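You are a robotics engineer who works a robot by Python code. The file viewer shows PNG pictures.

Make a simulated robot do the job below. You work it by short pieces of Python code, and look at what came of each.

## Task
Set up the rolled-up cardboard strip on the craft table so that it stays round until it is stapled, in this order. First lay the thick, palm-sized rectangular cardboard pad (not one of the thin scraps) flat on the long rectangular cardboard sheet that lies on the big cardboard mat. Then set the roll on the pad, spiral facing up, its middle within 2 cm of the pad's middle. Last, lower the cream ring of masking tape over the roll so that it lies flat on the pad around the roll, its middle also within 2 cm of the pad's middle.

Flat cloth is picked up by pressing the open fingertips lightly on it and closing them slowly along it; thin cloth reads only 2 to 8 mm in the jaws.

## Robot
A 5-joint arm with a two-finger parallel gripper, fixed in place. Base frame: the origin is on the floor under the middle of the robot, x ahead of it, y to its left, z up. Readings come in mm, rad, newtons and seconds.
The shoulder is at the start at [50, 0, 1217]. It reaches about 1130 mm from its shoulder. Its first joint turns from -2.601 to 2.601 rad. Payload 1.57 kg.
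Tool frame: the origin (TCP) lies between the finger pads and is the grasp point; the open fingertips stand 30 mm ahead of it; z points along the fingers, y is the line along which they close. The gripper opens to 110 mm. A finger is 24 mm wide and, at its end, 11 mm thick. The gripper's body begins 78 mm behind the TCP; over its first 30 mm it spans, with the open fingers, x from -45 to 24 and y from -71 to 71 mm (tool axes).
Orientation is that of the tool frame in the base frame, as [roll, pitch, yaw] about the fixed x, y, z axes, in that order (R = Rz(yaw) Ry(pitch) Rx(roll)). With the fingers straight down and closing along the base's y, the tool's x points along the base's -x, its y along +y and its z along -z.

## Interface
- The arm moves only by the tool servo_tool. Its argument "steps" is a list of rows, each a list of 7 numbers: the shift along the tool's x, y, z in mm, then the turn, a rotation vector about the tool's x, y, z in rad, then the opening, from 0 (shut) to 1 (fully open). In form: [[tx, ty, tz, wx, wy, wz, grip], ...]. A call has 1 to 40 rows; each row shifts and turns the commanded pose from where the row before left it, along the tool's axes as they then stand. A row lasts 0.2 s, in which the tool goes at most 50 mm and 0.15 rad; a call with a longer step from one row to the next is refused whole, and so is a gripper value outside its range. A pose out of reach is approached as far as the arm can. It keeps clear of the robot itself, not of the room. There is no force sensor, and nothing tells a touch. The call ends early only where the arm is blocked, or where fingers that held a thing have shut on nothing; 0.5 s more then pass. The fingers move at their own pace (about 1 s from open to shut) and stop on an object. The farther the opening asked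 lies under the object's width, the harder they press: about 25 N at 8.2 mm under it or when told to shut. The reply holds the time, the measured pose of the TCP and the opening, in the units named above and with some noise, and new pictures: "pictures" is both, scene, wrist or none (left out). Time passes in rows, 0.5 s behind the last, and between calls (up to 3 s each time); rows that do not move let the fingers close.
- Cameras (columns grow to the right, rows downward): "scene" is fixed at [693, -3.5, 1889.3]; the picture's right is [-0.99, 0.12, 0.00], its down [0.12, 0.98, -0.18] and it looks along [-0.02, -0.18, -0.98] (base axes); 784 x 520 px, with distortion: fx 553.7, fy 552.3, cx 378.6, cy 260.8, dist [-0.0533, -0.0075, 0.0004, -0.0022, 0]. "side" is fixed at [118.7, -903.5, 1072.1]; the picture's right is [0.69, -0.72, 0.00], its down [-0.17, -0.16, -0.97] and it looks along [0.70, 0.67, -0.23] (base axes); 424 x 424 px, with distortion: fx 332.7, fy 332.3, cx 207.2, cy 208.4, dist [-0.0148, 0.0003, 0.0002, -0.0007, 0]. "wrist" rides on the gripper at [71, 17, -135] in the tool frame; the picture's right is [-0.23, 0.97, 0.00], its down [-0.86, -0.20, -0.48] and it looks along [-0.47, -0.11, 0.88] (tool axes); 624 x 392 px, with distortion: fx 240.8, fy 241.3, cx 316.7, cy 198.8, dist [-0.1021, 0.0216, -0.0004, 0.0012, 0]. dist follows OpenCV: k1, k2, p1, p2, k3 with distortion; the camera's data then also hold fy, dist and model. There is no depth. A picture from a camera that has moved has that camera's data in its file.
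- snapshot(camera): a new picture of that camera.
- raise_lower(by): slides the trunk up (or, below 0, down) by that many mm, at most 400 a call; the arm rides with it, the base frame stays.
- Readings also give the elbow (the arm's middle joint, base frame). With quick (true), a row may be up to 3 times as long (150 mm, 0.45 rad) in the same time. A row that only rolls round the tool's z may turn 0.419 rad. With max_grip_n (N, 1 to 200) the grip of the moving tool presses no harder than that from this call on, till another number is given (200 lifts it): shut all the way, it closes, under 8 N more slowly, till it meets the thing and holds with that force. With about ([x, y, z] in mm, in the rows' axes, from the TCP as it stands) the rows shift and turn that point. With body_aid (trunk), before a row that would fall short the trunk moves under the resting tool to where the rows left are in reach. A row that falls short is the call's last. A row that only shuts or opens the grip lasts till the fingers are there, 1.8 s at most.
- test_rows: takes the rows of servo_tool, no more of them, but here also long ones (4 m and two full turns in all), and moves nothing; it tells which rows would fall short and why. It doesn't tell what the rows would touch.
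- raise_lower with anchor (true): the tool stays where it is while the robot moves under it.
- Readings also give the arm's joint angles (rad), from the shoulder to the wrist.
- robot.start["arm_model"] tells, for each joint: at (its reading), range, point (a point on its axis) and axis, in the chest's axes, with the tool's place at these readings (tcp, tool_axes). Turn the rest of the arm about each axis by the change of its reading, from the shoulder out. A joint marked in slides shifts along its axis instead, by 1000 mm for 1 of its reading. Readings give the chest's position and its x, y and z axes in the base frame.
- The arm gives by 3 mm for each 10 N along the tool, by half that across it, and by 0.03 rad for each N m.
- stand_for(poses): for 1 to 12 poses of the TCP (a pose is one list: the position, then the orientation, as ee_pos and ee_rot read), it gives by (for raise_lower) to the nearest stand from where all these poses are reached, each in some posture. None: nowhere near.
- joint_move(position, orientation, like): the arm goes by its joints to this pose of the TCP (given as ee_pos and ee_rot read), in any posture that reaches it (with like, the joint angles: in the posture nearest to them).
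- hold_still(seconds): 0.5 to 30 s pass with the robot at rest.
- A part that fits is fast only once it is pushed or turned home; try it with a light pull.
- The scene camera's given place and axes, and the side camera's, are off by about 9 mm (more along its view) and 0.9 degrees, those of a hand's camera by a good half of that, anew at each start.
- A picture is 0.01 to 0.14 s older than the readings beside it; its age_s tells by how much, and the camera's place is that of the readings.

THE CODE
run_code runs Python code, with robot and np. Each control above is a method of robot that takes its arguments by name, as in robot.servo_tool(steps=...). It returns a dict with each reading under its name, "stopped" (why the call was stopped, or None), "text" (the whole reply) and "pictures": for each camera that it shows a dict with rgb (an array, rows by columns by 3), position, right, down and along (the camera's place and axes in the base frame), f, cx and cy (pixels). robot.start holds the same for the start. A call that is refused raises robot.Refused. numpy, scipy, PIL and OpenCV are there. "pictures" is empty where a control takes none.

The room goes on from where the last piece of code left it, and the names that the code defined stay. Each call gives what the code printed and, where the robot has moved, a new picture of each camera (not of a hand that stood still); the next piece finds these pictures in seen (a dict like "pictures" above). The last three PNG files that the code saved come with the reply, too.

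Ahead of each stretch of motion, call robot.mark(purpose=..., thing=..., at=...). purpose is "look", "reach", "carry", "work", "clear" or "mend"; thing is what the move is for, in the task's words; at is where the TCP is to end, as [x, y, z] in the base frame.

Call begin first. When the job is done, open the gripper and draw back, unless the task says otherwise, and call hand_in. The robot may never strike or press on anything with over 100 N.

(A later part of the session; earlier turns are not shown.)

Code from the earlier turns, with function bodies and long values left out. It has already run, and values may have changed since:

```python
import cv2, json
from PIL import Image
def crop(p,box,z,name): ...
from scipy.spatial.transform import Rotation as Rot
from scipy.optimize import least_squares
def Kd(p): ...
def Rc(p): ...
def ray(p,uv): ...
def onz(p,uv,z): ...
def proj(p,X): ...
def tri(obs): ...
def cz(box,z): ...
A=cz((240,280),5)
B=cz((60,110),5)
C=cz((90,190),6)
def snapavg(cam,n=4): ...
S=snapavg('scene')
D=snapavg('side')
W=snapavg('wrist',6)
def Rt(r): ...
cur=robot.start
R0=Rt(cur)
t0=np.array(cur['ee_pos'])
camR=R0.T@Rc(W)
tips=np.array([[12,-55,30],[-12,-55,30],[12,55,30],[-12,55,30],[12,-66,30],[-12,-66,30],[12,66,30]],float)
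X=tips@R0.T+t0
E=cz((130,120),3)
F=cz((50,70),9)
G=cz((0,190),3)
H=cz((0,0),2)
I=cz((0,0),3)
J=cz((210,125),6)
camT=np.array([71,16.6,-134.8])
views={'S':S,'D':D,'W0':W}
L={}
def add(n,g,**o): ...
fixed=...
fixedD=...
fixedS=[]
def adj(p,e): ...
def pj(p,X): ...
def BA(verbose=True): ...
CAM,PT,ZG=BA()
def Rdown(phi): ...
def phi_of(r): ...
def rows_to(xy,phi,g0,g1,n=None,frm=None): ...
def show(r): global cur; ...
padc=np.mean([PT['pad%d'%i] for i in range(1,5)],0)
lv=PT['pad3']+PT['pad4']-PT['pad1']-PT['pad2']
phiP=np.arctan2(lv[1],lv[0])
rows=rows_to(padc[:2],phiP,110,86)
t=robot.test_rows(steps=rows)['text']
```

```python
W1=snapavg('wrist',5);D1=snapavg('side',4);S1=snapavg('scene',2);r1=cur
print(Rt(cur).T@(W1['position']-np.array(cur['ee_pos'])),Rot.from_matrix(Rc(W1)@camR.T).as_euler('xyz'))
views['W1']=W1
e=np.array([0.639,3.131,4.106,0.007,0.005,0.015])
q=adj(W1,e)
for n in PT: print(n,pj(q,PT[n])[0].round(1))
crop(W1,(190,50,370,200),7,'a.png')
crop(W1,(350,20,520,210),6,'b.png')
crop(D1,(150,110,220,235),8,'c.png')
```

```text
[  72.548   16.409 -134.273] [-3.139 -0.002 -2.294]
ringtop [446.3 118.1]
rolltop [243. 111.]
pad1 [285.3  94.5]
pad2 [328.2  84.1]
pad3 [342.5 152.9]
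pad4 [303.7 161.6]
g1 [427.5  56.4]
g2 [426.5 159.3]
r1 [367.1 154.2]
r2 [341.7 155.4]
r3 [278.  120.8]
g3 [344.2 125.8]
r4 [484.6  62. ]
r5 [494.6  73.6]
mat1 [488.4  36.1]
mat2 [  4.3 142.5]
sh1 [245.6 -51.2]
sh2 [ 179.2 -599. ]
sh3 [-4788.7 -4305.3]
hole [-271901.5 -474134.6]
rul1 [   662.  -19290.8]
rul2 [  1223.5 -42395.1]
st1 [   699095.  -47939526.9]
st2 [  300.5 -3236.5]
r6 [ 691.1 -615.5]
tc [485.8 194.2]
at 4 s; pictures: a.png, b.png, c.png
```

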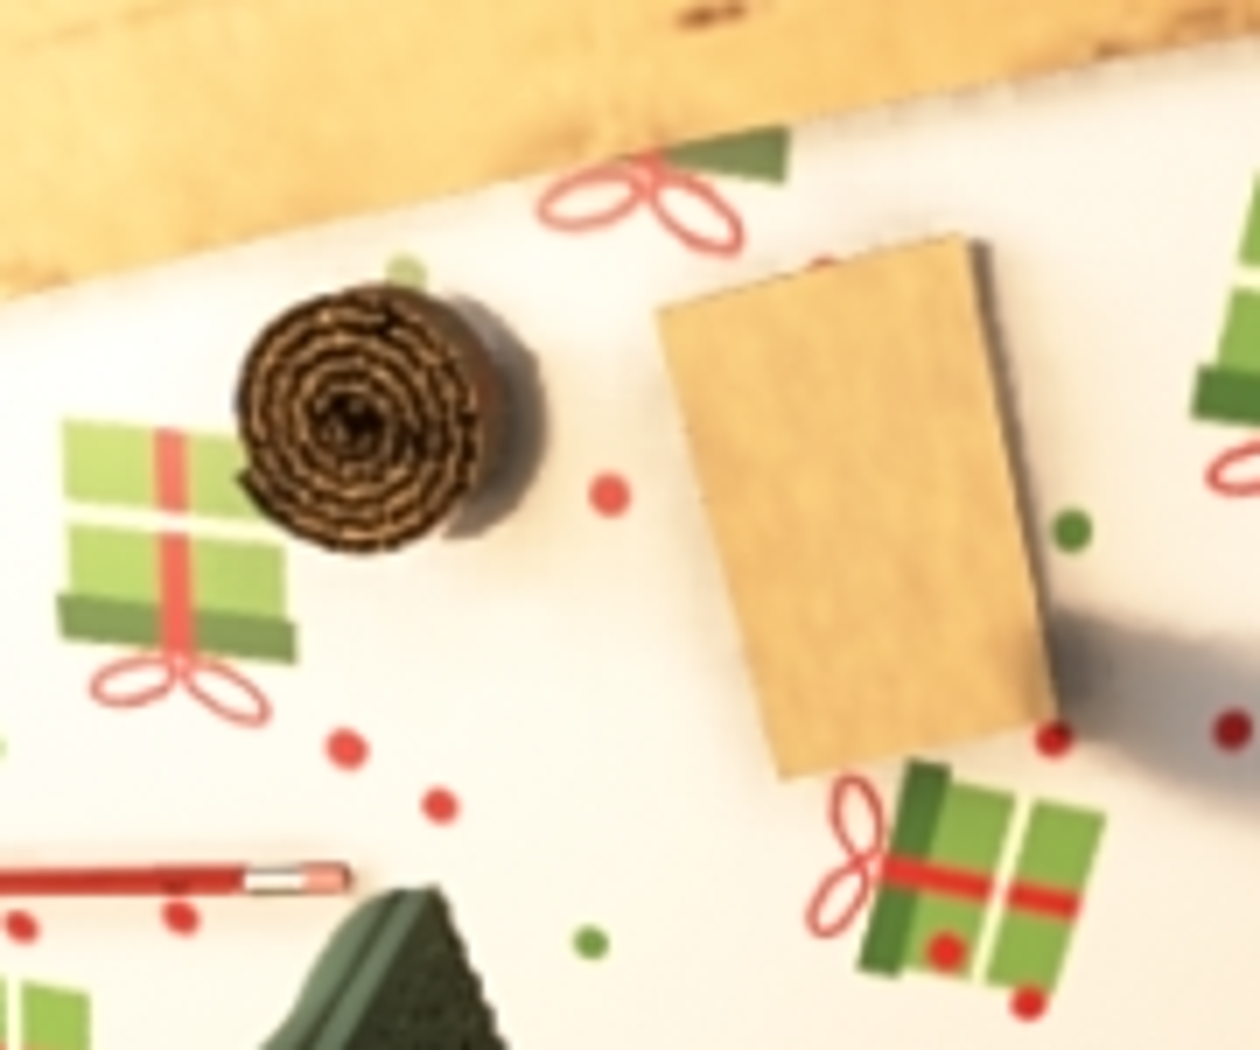

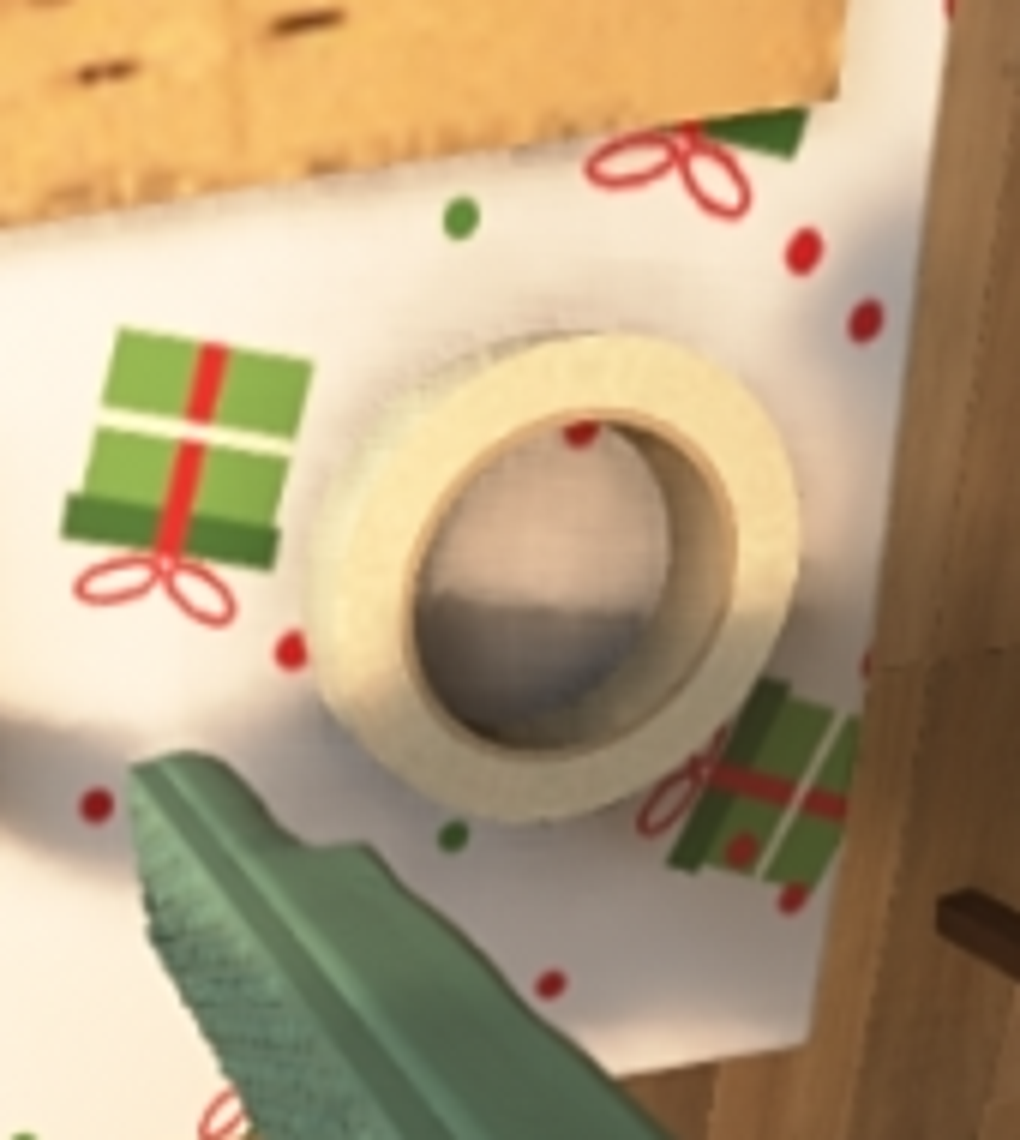

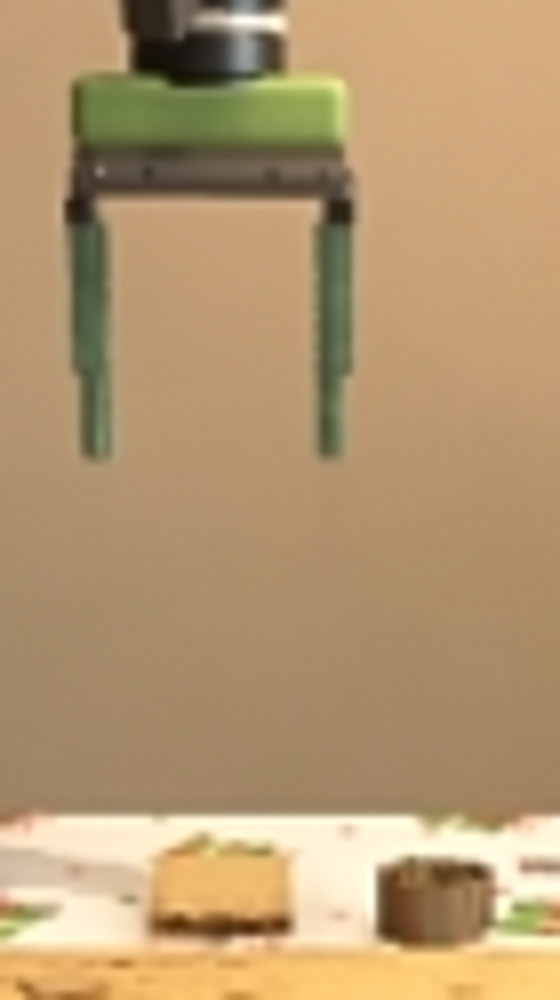

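```python
A1=cz((190,50),7);B1=cz((350,20),6);C1=cz((150,110),8)
for n,uv in dict(rolltop=A1(358,420),pad1=A1(655,311),pad2=A1(962,233),pad3=A1(1058,716),pad4=A1(781,779),r1=A1(1232,730),r2=A1(1053,739),r3=A1(609,495),g3=A1(1072,531),
   g1=B1(461,218),g2=B1(453,836),r4=B1(804,251),r5=B1(865,321),mat1=B1(838,98),tc=B1(808,1044)).items(): L[n][1]['W1']=uv
add('r7','tab',S=A(56,289),W1=A1(346,749))
add('r8','tab',S=A(60,348),W1=A1(439,806))
add('g4','tab',S=A(42,465),W1=A1(591,942))
add('r9','tab',S=A(500,1024),W1=B1(551,984))
add('r10','tab',S=A(530,685),W1=B1(291,651))
fixed+= [('W1',[12,-43.1,30],A1(437,886)),('W1',[12,43.1,30],B1(129,767)),('W1',[-12,43.1,30],B1(149,937))]
R1=Rt(r1);t1=np.array([855.2,-38.9,978.6])
fixedD+=[(R1@np.array([12,48.3,30])+t1,C1(97,461)),(R1@np.array([12,-48.3,30])+t1,C1(331,461))]
CAM,PT,ZG=BA()
```

```text
cost 55.62306263810882 n 128
[[-0.391 -1.9   10.813  0.016 -0.021 -0.011]
 [-4.622 -0.193 -5.823 -0.005 -0.003 -0.006]
 [ 0.471  2.072  4.337  0.002  0.005  0.015]
 [-0.07   0.325 -0.308  0.    -0.     0.   ]
 [ 0.231  0.044 -0.012 -0.     0.    -0.   ]]
{'mat': (np.float64(750.9), np.float64(1.1)), 'pad': (np.float64(757.8), np.float64(1.0)), 'sheet': (np.float64(756.0), np.float64(1.2)), 'tab': (np.float64(747.1), np.float64(0.9))}
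ringtop [737.5 103.8 771.2] [0.8 0.9 1.3] {'S': 0.2, 'W0': 0.2, 'D': 0.4}
rolltop [ 892.  -134.1  774.9] [0.9 0.9 1.3] {'S': 0.4, 'W0': 0.1, 'D': 0.5, 'W1': 0.3}
pad1 [845.  -98.1 757.8] [0.9 0.9 1. ] {'S': 0.4, 'W0': 0.5, 'D': 0.3, 'W1': 0.2}
pad2 [799.9 -57.  757.8] [0.8 0.8 1. ] {'S': 0.3, 'W0': 0.4, 'D': 0.5, 'W1': 0.2}
pad3 [866.   17.2 757.7] [0.8 0.8 1. ] {'S': 0.3, 'W0': 1.1, 'D': 0.7, 'W1': 0.2}
pad4 [911.7 -23.9 757.7] [0.9 0.8 1. ] {'S': 0.0, 'W0': 0.5, 'D': 0.5, 'W1': 0.4}
g1 [691.7  32.8 747.1] [0.8 0.8 0.9] {'S': 0.0, 'W0': 0.2, 'W1': 0.1}
g2 [797.8 138.8 747.1] [0.7 0.8 0.9] {'S': 0.2, 'W0': 0.2, 'W1': 0.1}
r1 [847.7  53.7 747.1] [0.8 0.8 0.9] {'S': 0.2, 'W0': 0.3, 'D': 0.1, 'W1': 0.1}
r2 [872.4  21.8 747.1] [0.8 0.8 0.9] {'S': 0.1, 'W0': 0.4, 'W1': 0.2}
r3 [883.1 -87.6 747.1] [0.9 0.9 0.9] {'S': 0.1, 'W0': 0.4, 'W1': 0.2}
g3 [833.6  -2.8 747.1] [0.8 0.8 0.9] {'S': 0.1, 'W0': 0.3, 'D': 0.1, 'W1': 0.2}
r4 [645.8 103.6 747.1] [0.8 0.9 0.9] {'S': 0.1, 'W0': 0.1, 'W1': 0.0}
r5 [645.9 128.1 747.1] [0.8 0.9 0.9] {'S': 0.1, 'W0': 0.1, 'W1': 0.0}
mat1 [622.4  82.9 750.9] [0.8 0.9 1.1] {'S': 0.7, 'W0': 0.5, 'D': 0.6, 'W1': 0.4}
mat2 [1167.  -461.4  750.9] [1.9 1.9 1.1] {'S': 0.4, 'W0': 1.6, 'D': 0.6}
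sh1 [ 733.6 -222.8  756. ] [1.1 1.4 1.2] {'S': 0.6, 'W0': 0.5}
sh2 [ 592.  -313.7  756. ] [1.4 1.5 1.2] {'S': 0.3, 'D': 0.3}
sh3 [ 825.4 -681.8  756.1] [2.  2.2 1.2] {'S': 0.2, 'D': 0.5}
hole [ 575.1 -676.2  747.1] [2.1 2.2 0.9] {'S': 0.3, 'D': 0.4}
rul1 [ 425.7 -324.2  753.4] [1.6 1.7 1.4] {'S': 0.0, 'D': 0.0}
rul2 [ 403.4 -336.6  752.8] [1.7 1.7 1.4] {'S': 0.1, 'D': 0.1}
st1 [ 295.6 -414.1  757.2] [1.9 2.  1.4] {'S': 0.2, 'D': 0.1}
st2 [ 485.  -298.6  754. ] [1.5 1.6 1.4] {'S': 0.1, 'D': 0.1}
r6 [433.5 -84.5 747.1] [1.3 1.4 0.9] {'S': 0.2, 'D': 0.4}
tc [777.9 278.2 747.1] [0.8 0.8 0.9] {'W0': 0.1, 'D': 0.1, 'W1': 0.2}
r7 [ 965.3 -108.2  747.1] [1.  1.  0.9] {'S': 0.2, 'W1': 0.1}
r8 [965.3 -84.2 747.1] [1.  0.9 0.9] {'S': 0.1, 'W1': 0.1}
g4 [975.4 -37.9 747.1] [1.  0.9 0.9] {'S': 0.3, 'W1': 0.2}
r9 [811.8 195.5 747.1] [0.8 0.9 0.9] {'S': 0.1, 'W1': 0.1}
r10 [788.   68.3 747.1] [0.8 0.8 0.9] {'S': 0.1, 'W1': 0.1}
tips [[0.5, -1.4], [-1.2, -0.2], [0.4, 2.1], [0.7, -0.0], [0.4, -1.5], [-1.2, -0.7], [-0.0, 1.9]]
at 4 s; pictures: none, as the robot has not moved
```

```python
show(robot.raise_lower(by=-198.5))
```

```text
None [855.6, -39.6, 779.8] [-3.14, -0.003, -2.292] phi 48.68 w 86.2 [0.049, 0.0, 0.0, 0.286, -0.002, -1.571, -0.895] [-0.1, 0.1, 1019.1] 6.2
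at 6 s; pictures: scene, wrist, side
```

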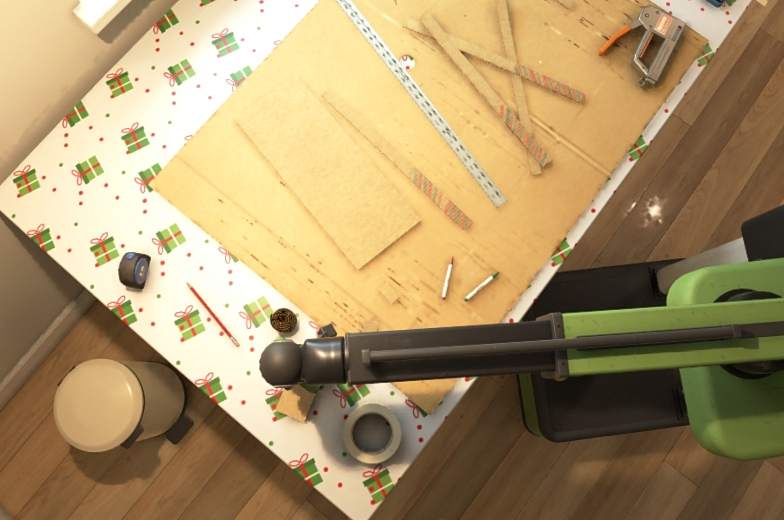

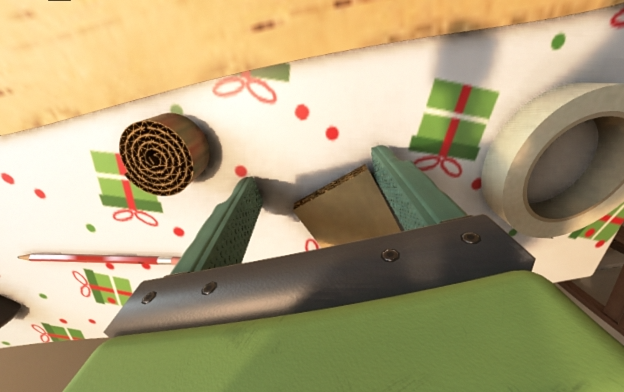

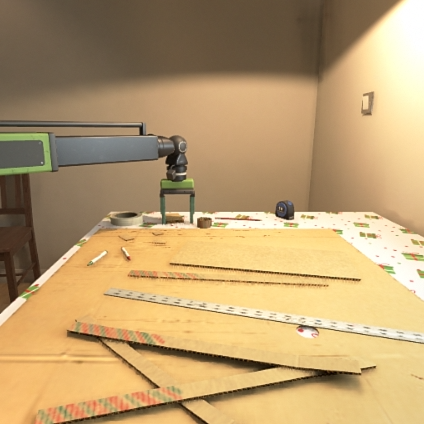

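```python
W2=snapavg('wrist',5);D2=snapavg('side',4);S2=snapavg('scene',4);r2=cur
views['W2']=W2
crop(W2,(220,90,440,260),6,'a.png')
crop(S2,(240,280,440,490),5,'b.png')
crop(D2,(140,180,220,240),12,'c.png')
```

```text
at 6 s; pictures: a.png, b.png, c.png
```

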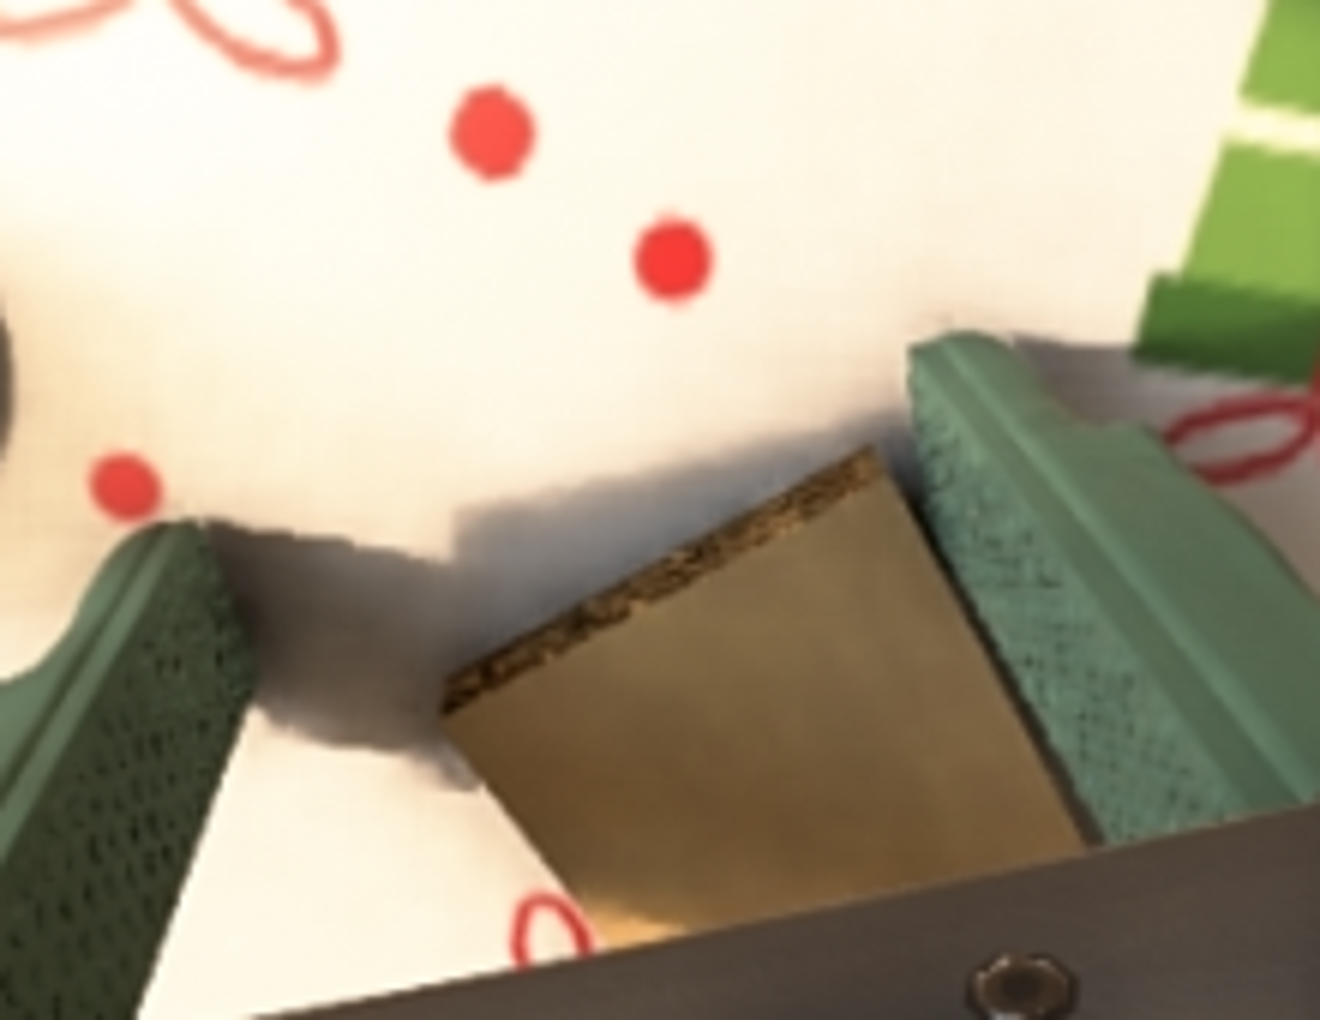

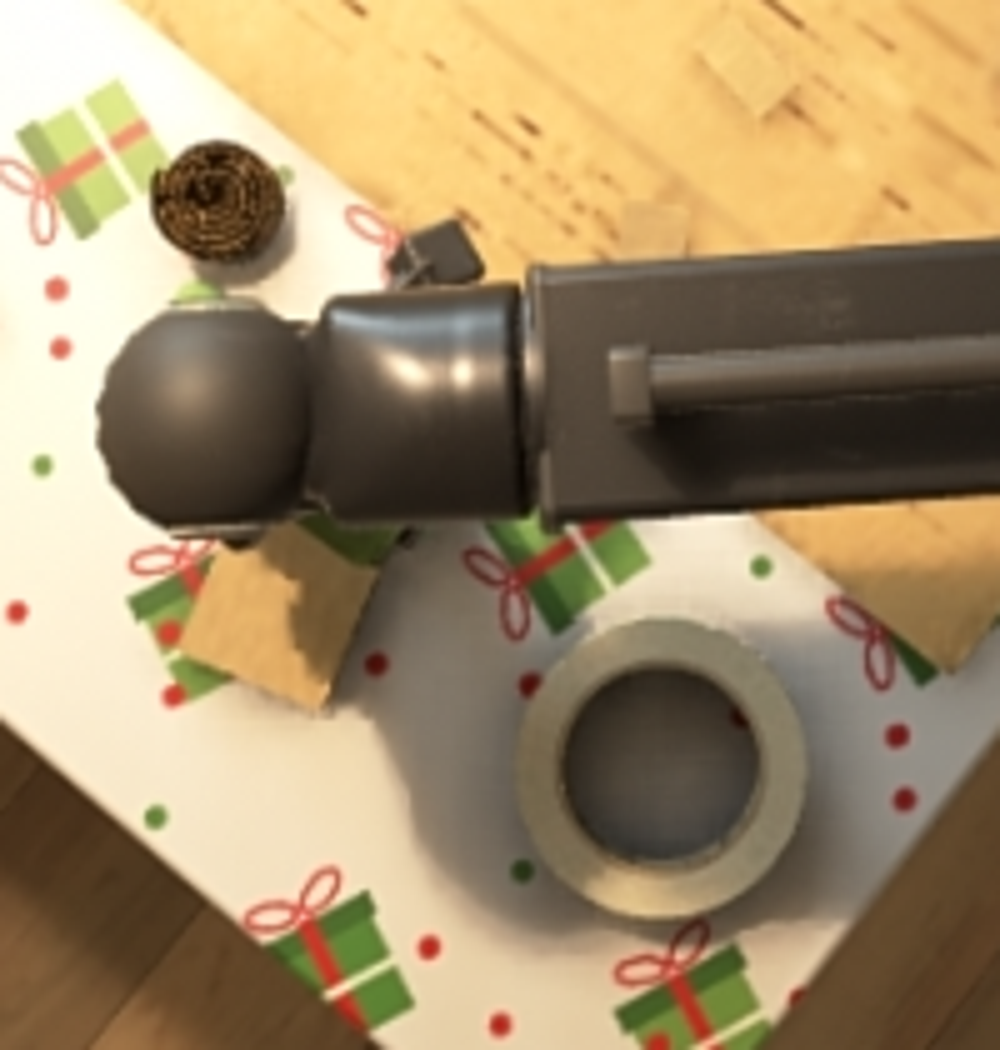

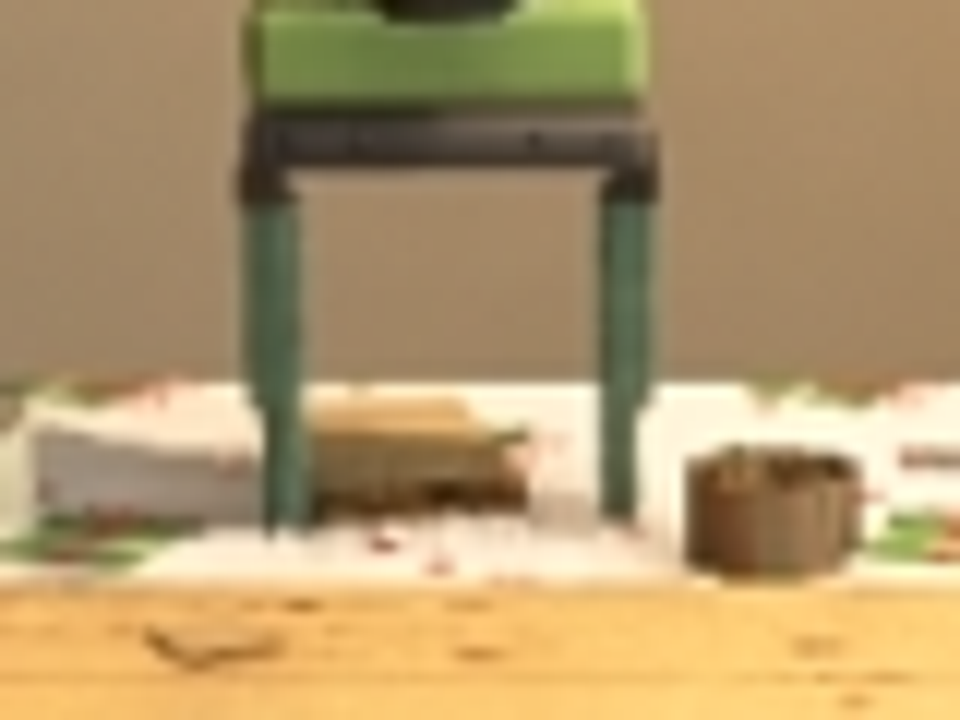

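```python
A2=cz((220,90),6)
def blob(p,uv,r=11):
    x,y=int(round(uv[0])),int(round(uv[1]));im=p['rgb'][y-r:y+r+1,x-r:x+r+1].astype(float)
    sat=(im.max(2)-im.min(2))/im.max(2);th=(sat[r,r]+np.median(np.r_[sat[0],sat[-1],sat[:,0],sat[:,-1]]))/2
    n,lab=cv2.connectedComponents((sat>th).astype(np.uint8));m=lab==lab[r,r];yy,xx=np.nonzero(m)
    return (xx.mean()+x-r,yy.mean()+y-r),int(m.sum())
for n,uv in dict(r3=(240,171),r7=(8,178),r8=(40,193),g1=(558,41),g4=(179,231)).items():
    b=blob(W2,uv,7 if uv[0]<12 else 11);print(n,b,pj(adj(W2,np.array([0.471,2.072,4.337,0.002,0.005,0.015])),PT[n]))
```

```text
r3 ((np.float64(240.421568627451), np.float64(170.91176470588235)), 102) [[240.88  168.142]]
r7 ((np.float64(7.345679012345679), np.float64(178.22222222222223)), 81) [[179.286 229.291]]
r8 ((np.float64(39.484375), np.float64(193.171875)), 64) [[204.456 242.1  ]]
g1 ((np.float64(557.8832116788321), np.float64(41.12408759124088)), 137) [[555.819  38.394]]
g4 ((np.float64(178.44117647058823), np.float64(231.36764705882354)), 68) [[245.571 270.951]]
at 6 s; pictures: none, as the robot has not moved
```

```python
def dots(p,q,zt=747.5):
    im=p['rgb'].astype(float);r,g,b=im[...,0],im[...,1],im[...,2]
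    sat=(im.max(2)-im.min(2))/(im.max(2)+1)
    n,lab,st,ce=cv2.connectedComponentsWithStats((sat>.42).astype(np.uint8))
    out=[]
    for i in range(1,n):
        x,y,w,h,a=st[i]
        if a<7 or a>420 or x<2 or y<2 or x+w>im.shape[1]-2 or y+h>im.shape[0]-2 or a<.6*w*h: continue
        X=onz(q,ce[i],zt);J_=np.c_[(onz(q,ce[i]+[1,0],zt)-X)[:2],(onz(q,ce[i]+[0,1],zt)-X)[:2]]
        yy,xx=np.nonzero(lab==i);ev=np.sqrt(np.linalg.eigvalsh(J_@(np.cov(xx,yy,bias=True)+np.eye(2)/12)@J_.T))*2
        if not(3<ev[0] and ev[1]<5.6 and ev[1]/ev[0]<1.25): continue
        m=cv2.dilate((lab==i).astype(np.uint8),np.ones((3,3),np.uint8))>0;m2=(cv2.dilate(m.astype(np.uint8),np.ones((3,3),np.uint8))>0)&~m
        wgt=np.clip(np.median(b[m2])-b,0,None)*m;yy,xx=np.nonzero(m)
        if wgt.sum()<=0: continue
        c=np.array([np.average(xx,weights=wgt[m]),np.average(yy,weights=wgt[m])])
        out.append((c,onz(q,c,zt)))
    return out
eW=np.array([0.471,2.072,4.337,0.002,0.005,0.015])
def automatch(v,zt=747.5):
    q=CAM[v] if v in CAM else adj(views[v],eW);k=0
    for c,X in dots(views[v],q,zt):
        ks=[n for n in DOT if np.linalg.norm(DOT[n][:2]-X[:2])<8]
        if ks: n=ks[0];k+=1
        else: n='d%d'%len(DOT);DOT[n]=X
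        add(n,'tab',**{v:tuple(c)})
    print(v,'matched',k)
DOT={n:PT[n] for n in PT if n[0] in 'rg' and n[1].isdigit()}
for v in('S','W1','W2'): automatch(v)
CAM,PT,ZG=BA(False)
zp=ZG['pad']
c=[onz(CAM['W2'],A2(441,718),zp),onz(CAM['W2'],A2(886,473),zp),onz(CAM['S'],A(320,711),zp),onz(CAM['S'],A(176,650),zp)]
c=np.array(c);print(c,[np.linalg.norm(c[i]-c[i-1]) for i in range(4)])
lv=c[2]+c[3]-c[0]-c[1];print(c.mean(0),np.degrees(np.arctan2(lv[1],lv[0])),np.degrees(np.arctan2(*(c[1]-c[0])[1::-1]))-90)
print((c-np.array(cur['ee_pos']))@Rt(cur))
```

```text
S matched 11
W1 matched 15
W2 matched 7
cost 63.64050186109246 n 152
[[-3.008 -2.047 12.414  0.015 -0.02  -0.012]
 [-4.531 -1.177 -1.897 -0.005 -0.003 -0.006]
 [ 0.394  1.752  4.627  0.     0.006  0.014]
 [-0.265  0.466 -0.376  0.    -0.     0.   ]
 [ 0.49   0.588 -0.503 -0.001 -0.     0.   ]
 [ 0.051 -0.655  0.761  0.     0.001 -0.   ]]
{'mat': (np.float64(751.8), np.float64(1.0)), 'pad': (np.float64(758.8), np.float64(0.9)), 'sheet': (np.float64(757.0), np.float64(1.1)), 'tab': (np.float64(748.2), np.float64(0.8))}
mat2 [1166.6 -459.3  751.8] [1.7 1.6 1. ] {'S': 0.5, 'W0': 2.1, 'D': 0.5}
tips [[0.3, -1.5], [-1.1, -0.2], [0.5, 2.2], [0.5, -0.1], [0.2, -1.6], [-1.0, -0.7], [0.0, 2.0]]
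[[883.561 -39.722 758.754]
 [827.34  -15.307 758.754]
 [870.612  69.482 758.754]
 [925.293  40.318 758.754]] [np.float64(90.26641023051789), np.float64(61.29320862324868), np.float64(95.19190235334268), np.float64(61.971917406560735)]
[876.701  13.693 758.754] 62.719468969746075 66.52553250899487
[[ -18.434  -21.046   21.024]
 [   0.352   37.298   20.988]
 [ -91.897   60.784   20.674]
 [-106.1      0.462   20.727]]
at 6 s; pictures: none, as the robot has not moved
```

```python
def overlay(p,q,box,z,name,polys=(),gain=1):
    im=np.array(Image.fromarray(p['rgb']).crop(box).resize(((box[2]-box[0])*z,(box[3]-box[1])*z),Image.BICUBIC))
    im=np.clip(im*float(gain),0,255).astype(np.uint8)
    for X,col in polys:
        uv=(pj(q,np.array(X,float))-box[:2]+.5)*z-.5
        cv2.polylines(im,[np.round(uv*16).astype(np.int32)],True,col,1,cv2.LINE_AA,4)
    Image.fromarray(im).save(name)
def rect(c,phi,l,w,z):
    a=np.array([np.cos(phi),np.sin(phi)]);b=np.array([-a[1],a[0]])
    return [np.r_[np.array(c[:2])+a*i*l/2+b*j*w/2,z] for i,j in[(-1,-1),(-1,1),(1,1),(1,-1)]]
W2b=snapavg('wrist',3);S2b=snapavg('scene',3);D2b=snapavg('side',3)
print(np.abs(W2b['rgb'].astype(float)-W2['rgb']).max(),np.abs(S2b['rgb'].astype(float)-S2['rgb']).max())
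R_=rect(c.mean(0),np.radians(63),100,61,zp)
overlay(W2b,CAM['W2'],(260,130,420,260),8,'a.png',[(R_,(0,255,255))])
overlay(S2b,CAM['S'],(260,360,340,440),12,'b.png',[(R_,(0,0,255))])
overlay(D2b,CAM['D'],(150,200,210,235),18,'c.png',[(R_,(0,0,255))])
```

```text
10.0 3.0
at 6 s; pictures: a.png, b.png, c.png
```

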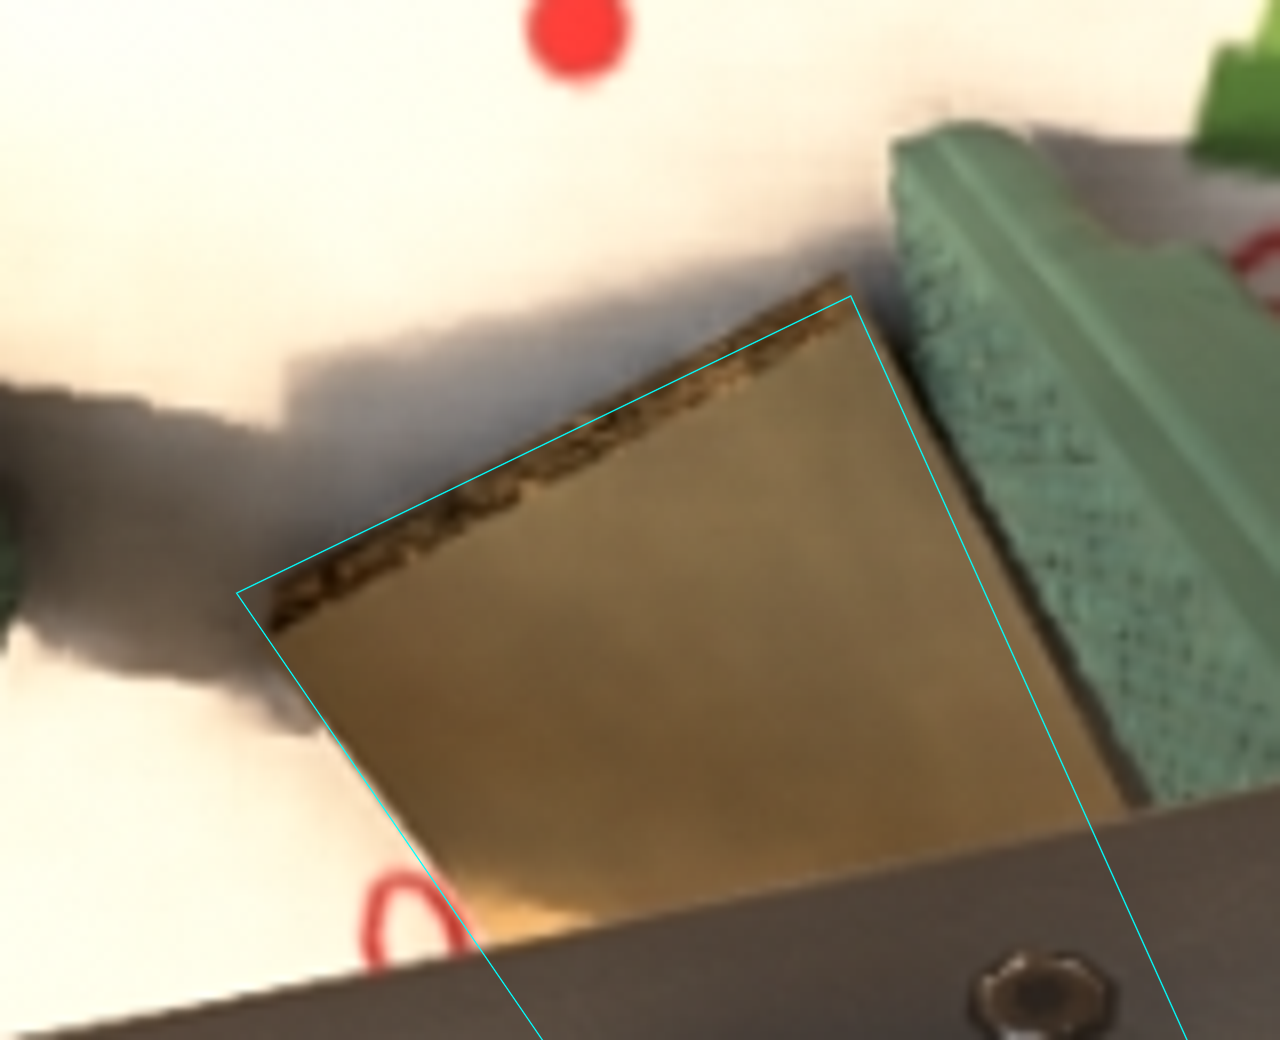

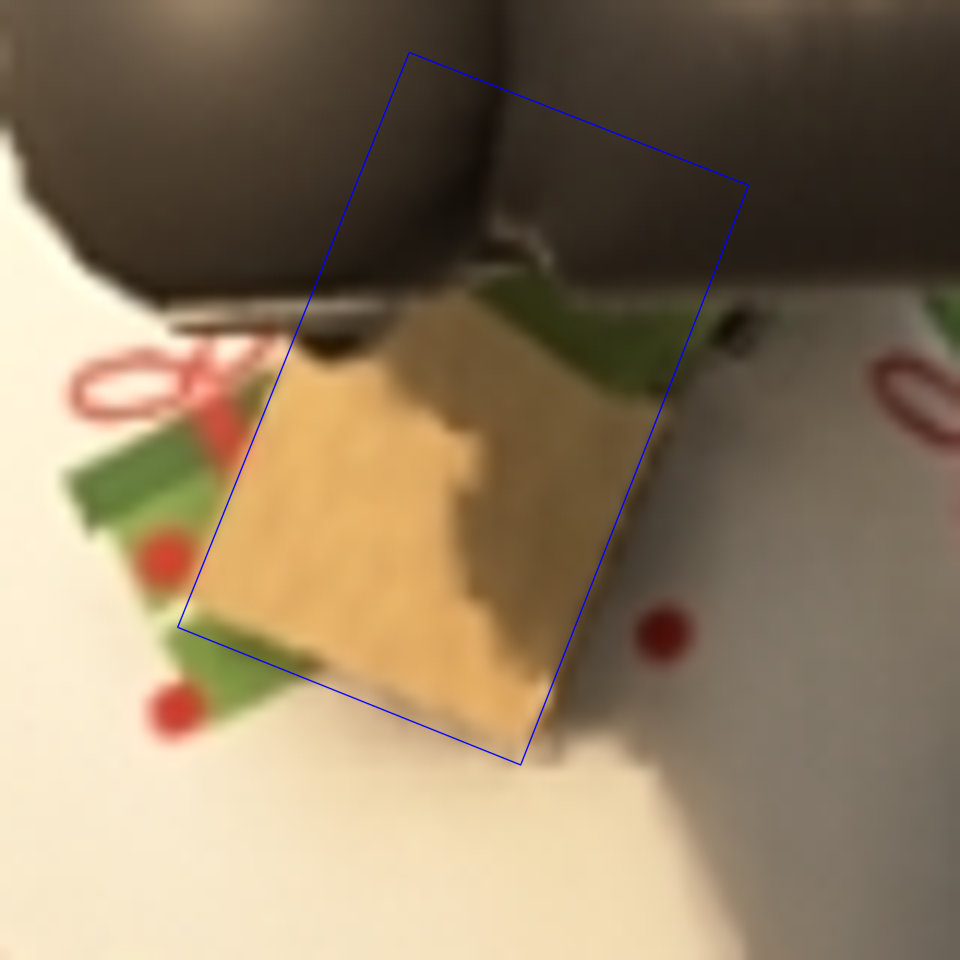

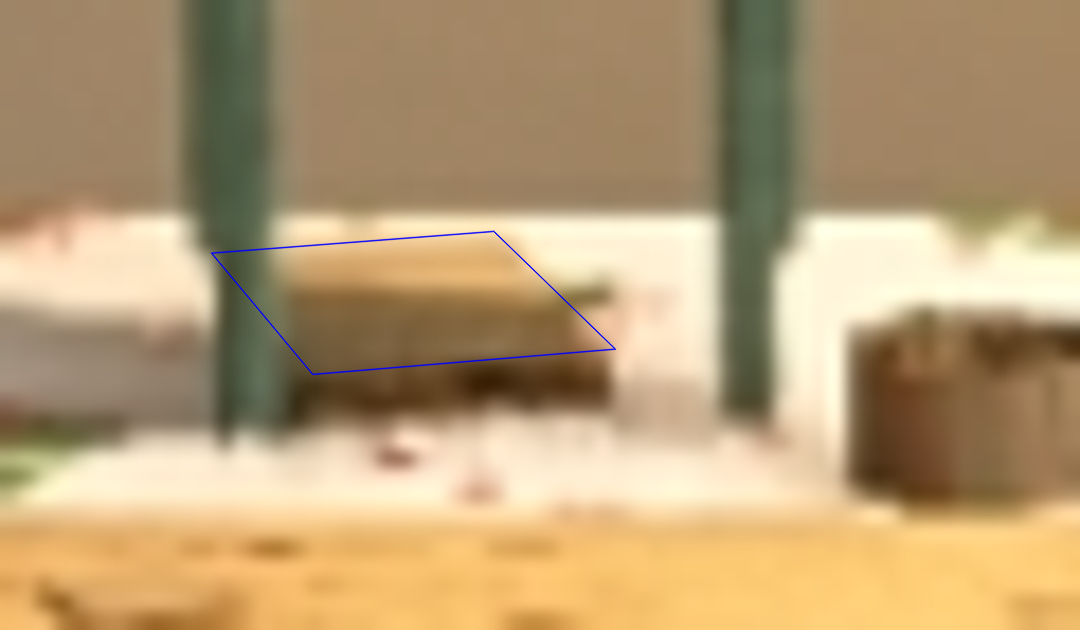

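```python
def ortho(p,q,c,z,half=90,s=5,phi=0.):
    n=int(2*half*s);u=(np.arange(n)+.5)/s-half;U,V=np.meshgrid(u,-u)
    ca,sa=np.cos(phi),np.sin(phi)
    X=np.c_[(c[0]+ca*U-sa*V).ravel(),(c[1]+sa*U+ca*V).ravel(),np.full(n*n,z)]
    uv=pj(q,X).astype(np.float32).reshape(n,n,2)
    im=cv2.remap(p['rgb'],uv[...,0],uv[...,1],cv2.INTER_CUBIC)
    for a in np.arange(-(half//10)*10,half+1,10):
        for b in np.arange(-(half//10)*10,half+1,10):
            cv2.circle(im,(int((a+half)*s),int((b+half)*s)),3 if a==0 and b==0 else 1,(0,0,255),-1)
    return im
Image.fromarray(np.hstack([ortho(W2b,CAM['W2'],(875,15),zp,80),ortho(S2b,CAM['S'],(875,15),zp,80)])).save('a.png')
Image.fromarray(np.hstack([ortho(W2b,CAM['W2'],(875,15),748.2,130,3),ortho(S,CAM['S'],(875,15),748.2,130,3)])).save('b.png')
Image.fromarray(np.hstack([ortho(W1,CAM['W1'],(855,-40),zp,80),ortho(S,CAM['S'],(855,-40),zp,80)])).save('c.png')
```

```text
at 6 s; pictures: a.png, b.png, c.png
```

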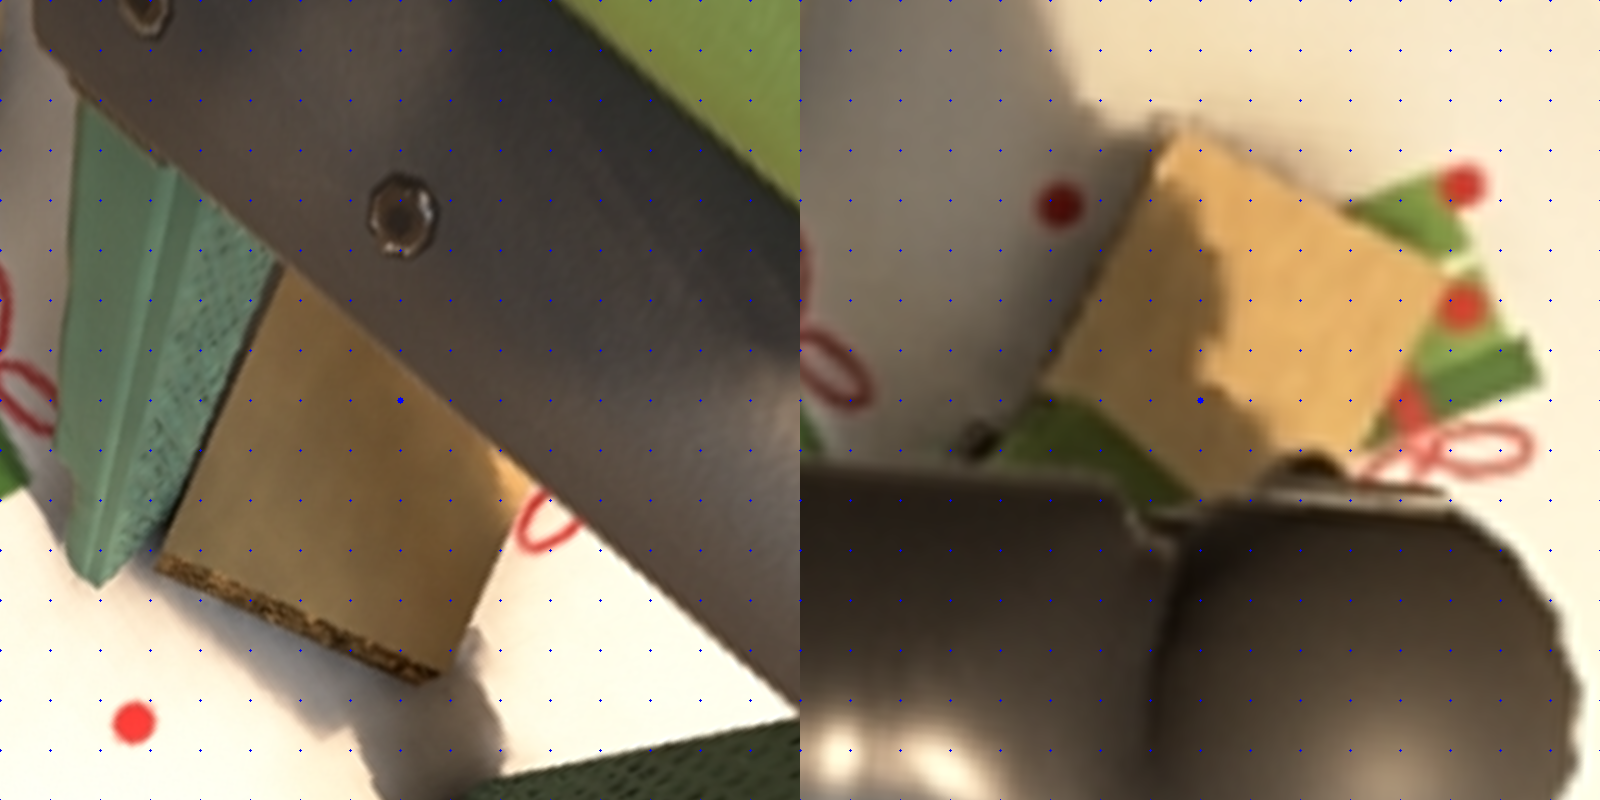

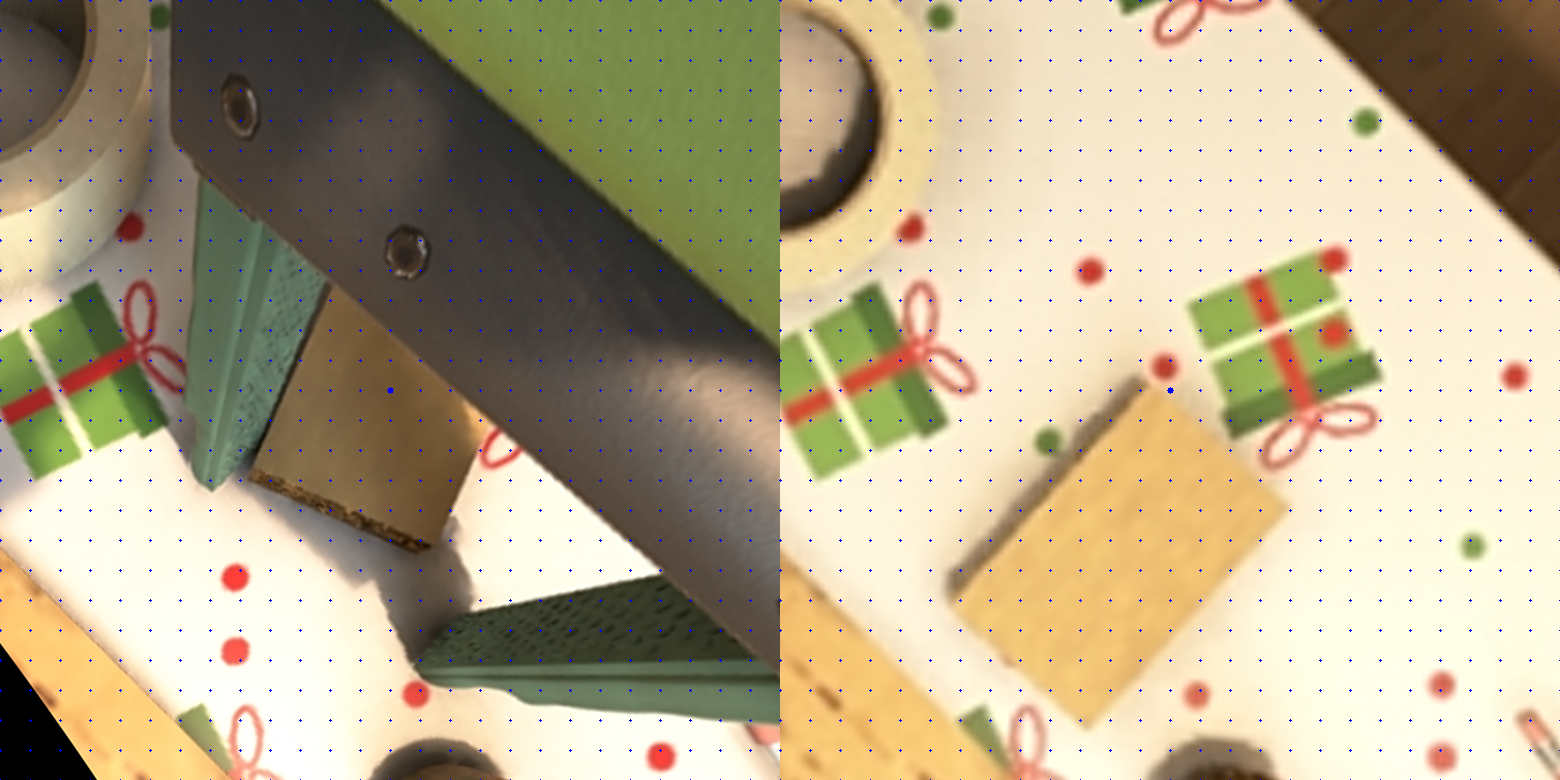

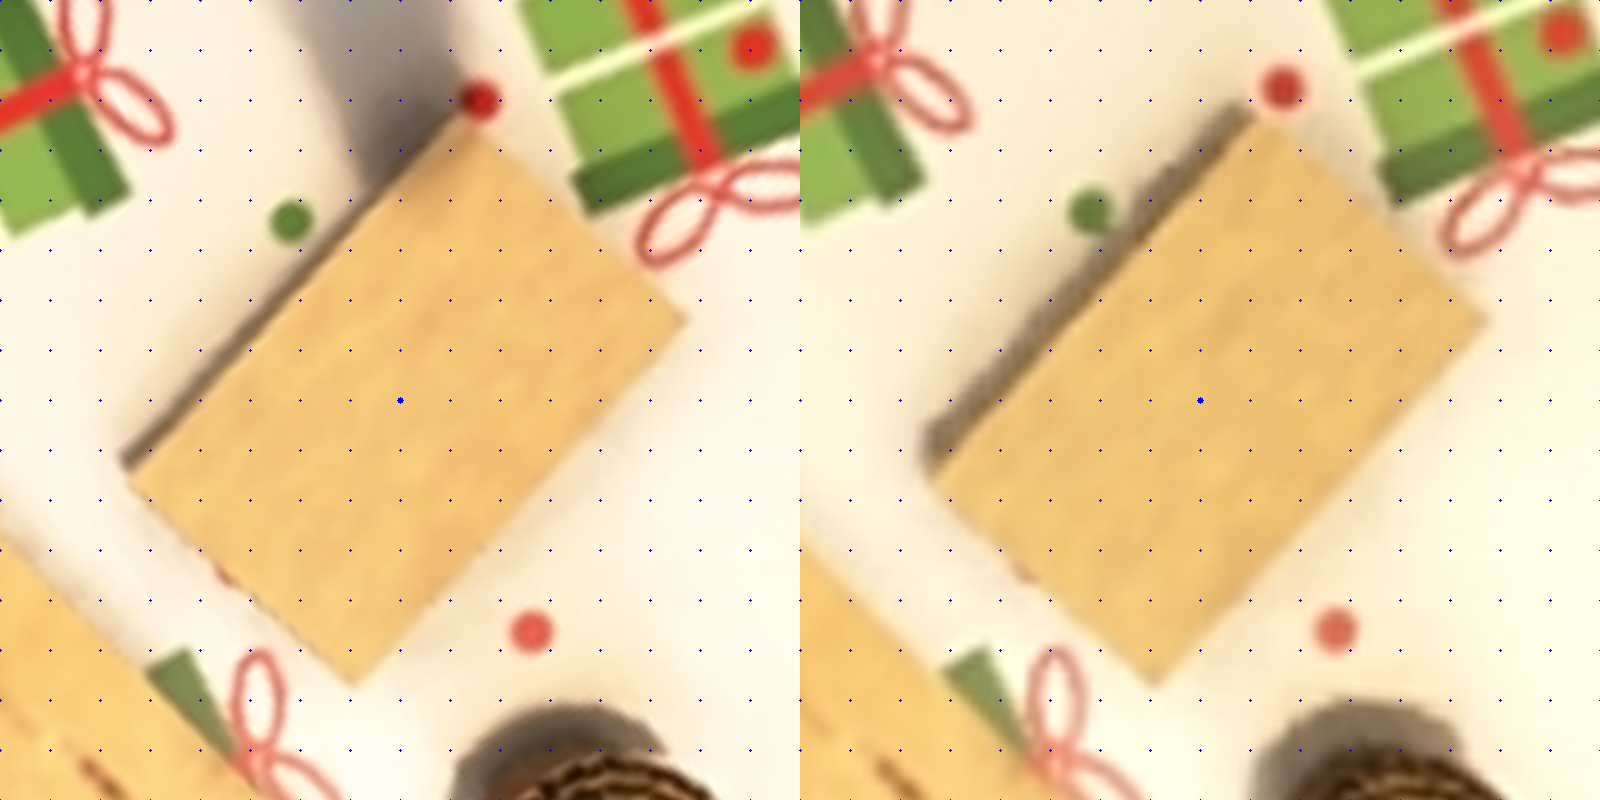

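```python
print([[r['pictures'][k]['age_s'] for r in p['raw']] for k,p in(('wrist',W2b),('scene',S2b),('side',D2b))])
show(robot.hold_still(seconds=0.5))
W2c=snapavg('wrist',3);S2c=snapavg('scene',3)
Image.fromarray(np.hstack([ortho(W2c,CAM['W2'],(875,15),zp,80),ortho(S2c,CAM['S'],(875,15),zp,80)])).save('a.png')
```

```text
[[0.043, 0.043, 0.043], [0.069, 0.069, 0.069], [0.075, 0.075, 0.075]]
None [855.6, -39.6, 779.9] [-3.14, -0.003, -2.292] phi 48.68 w 86.2 [0.049, 0.0, 0.0, 0.286, -0.003, -1.571, -0.895] [-0.2, 0.1, 1019.3] 6.8
at 7 s; pictures: scene, wrist, side, a.png
```

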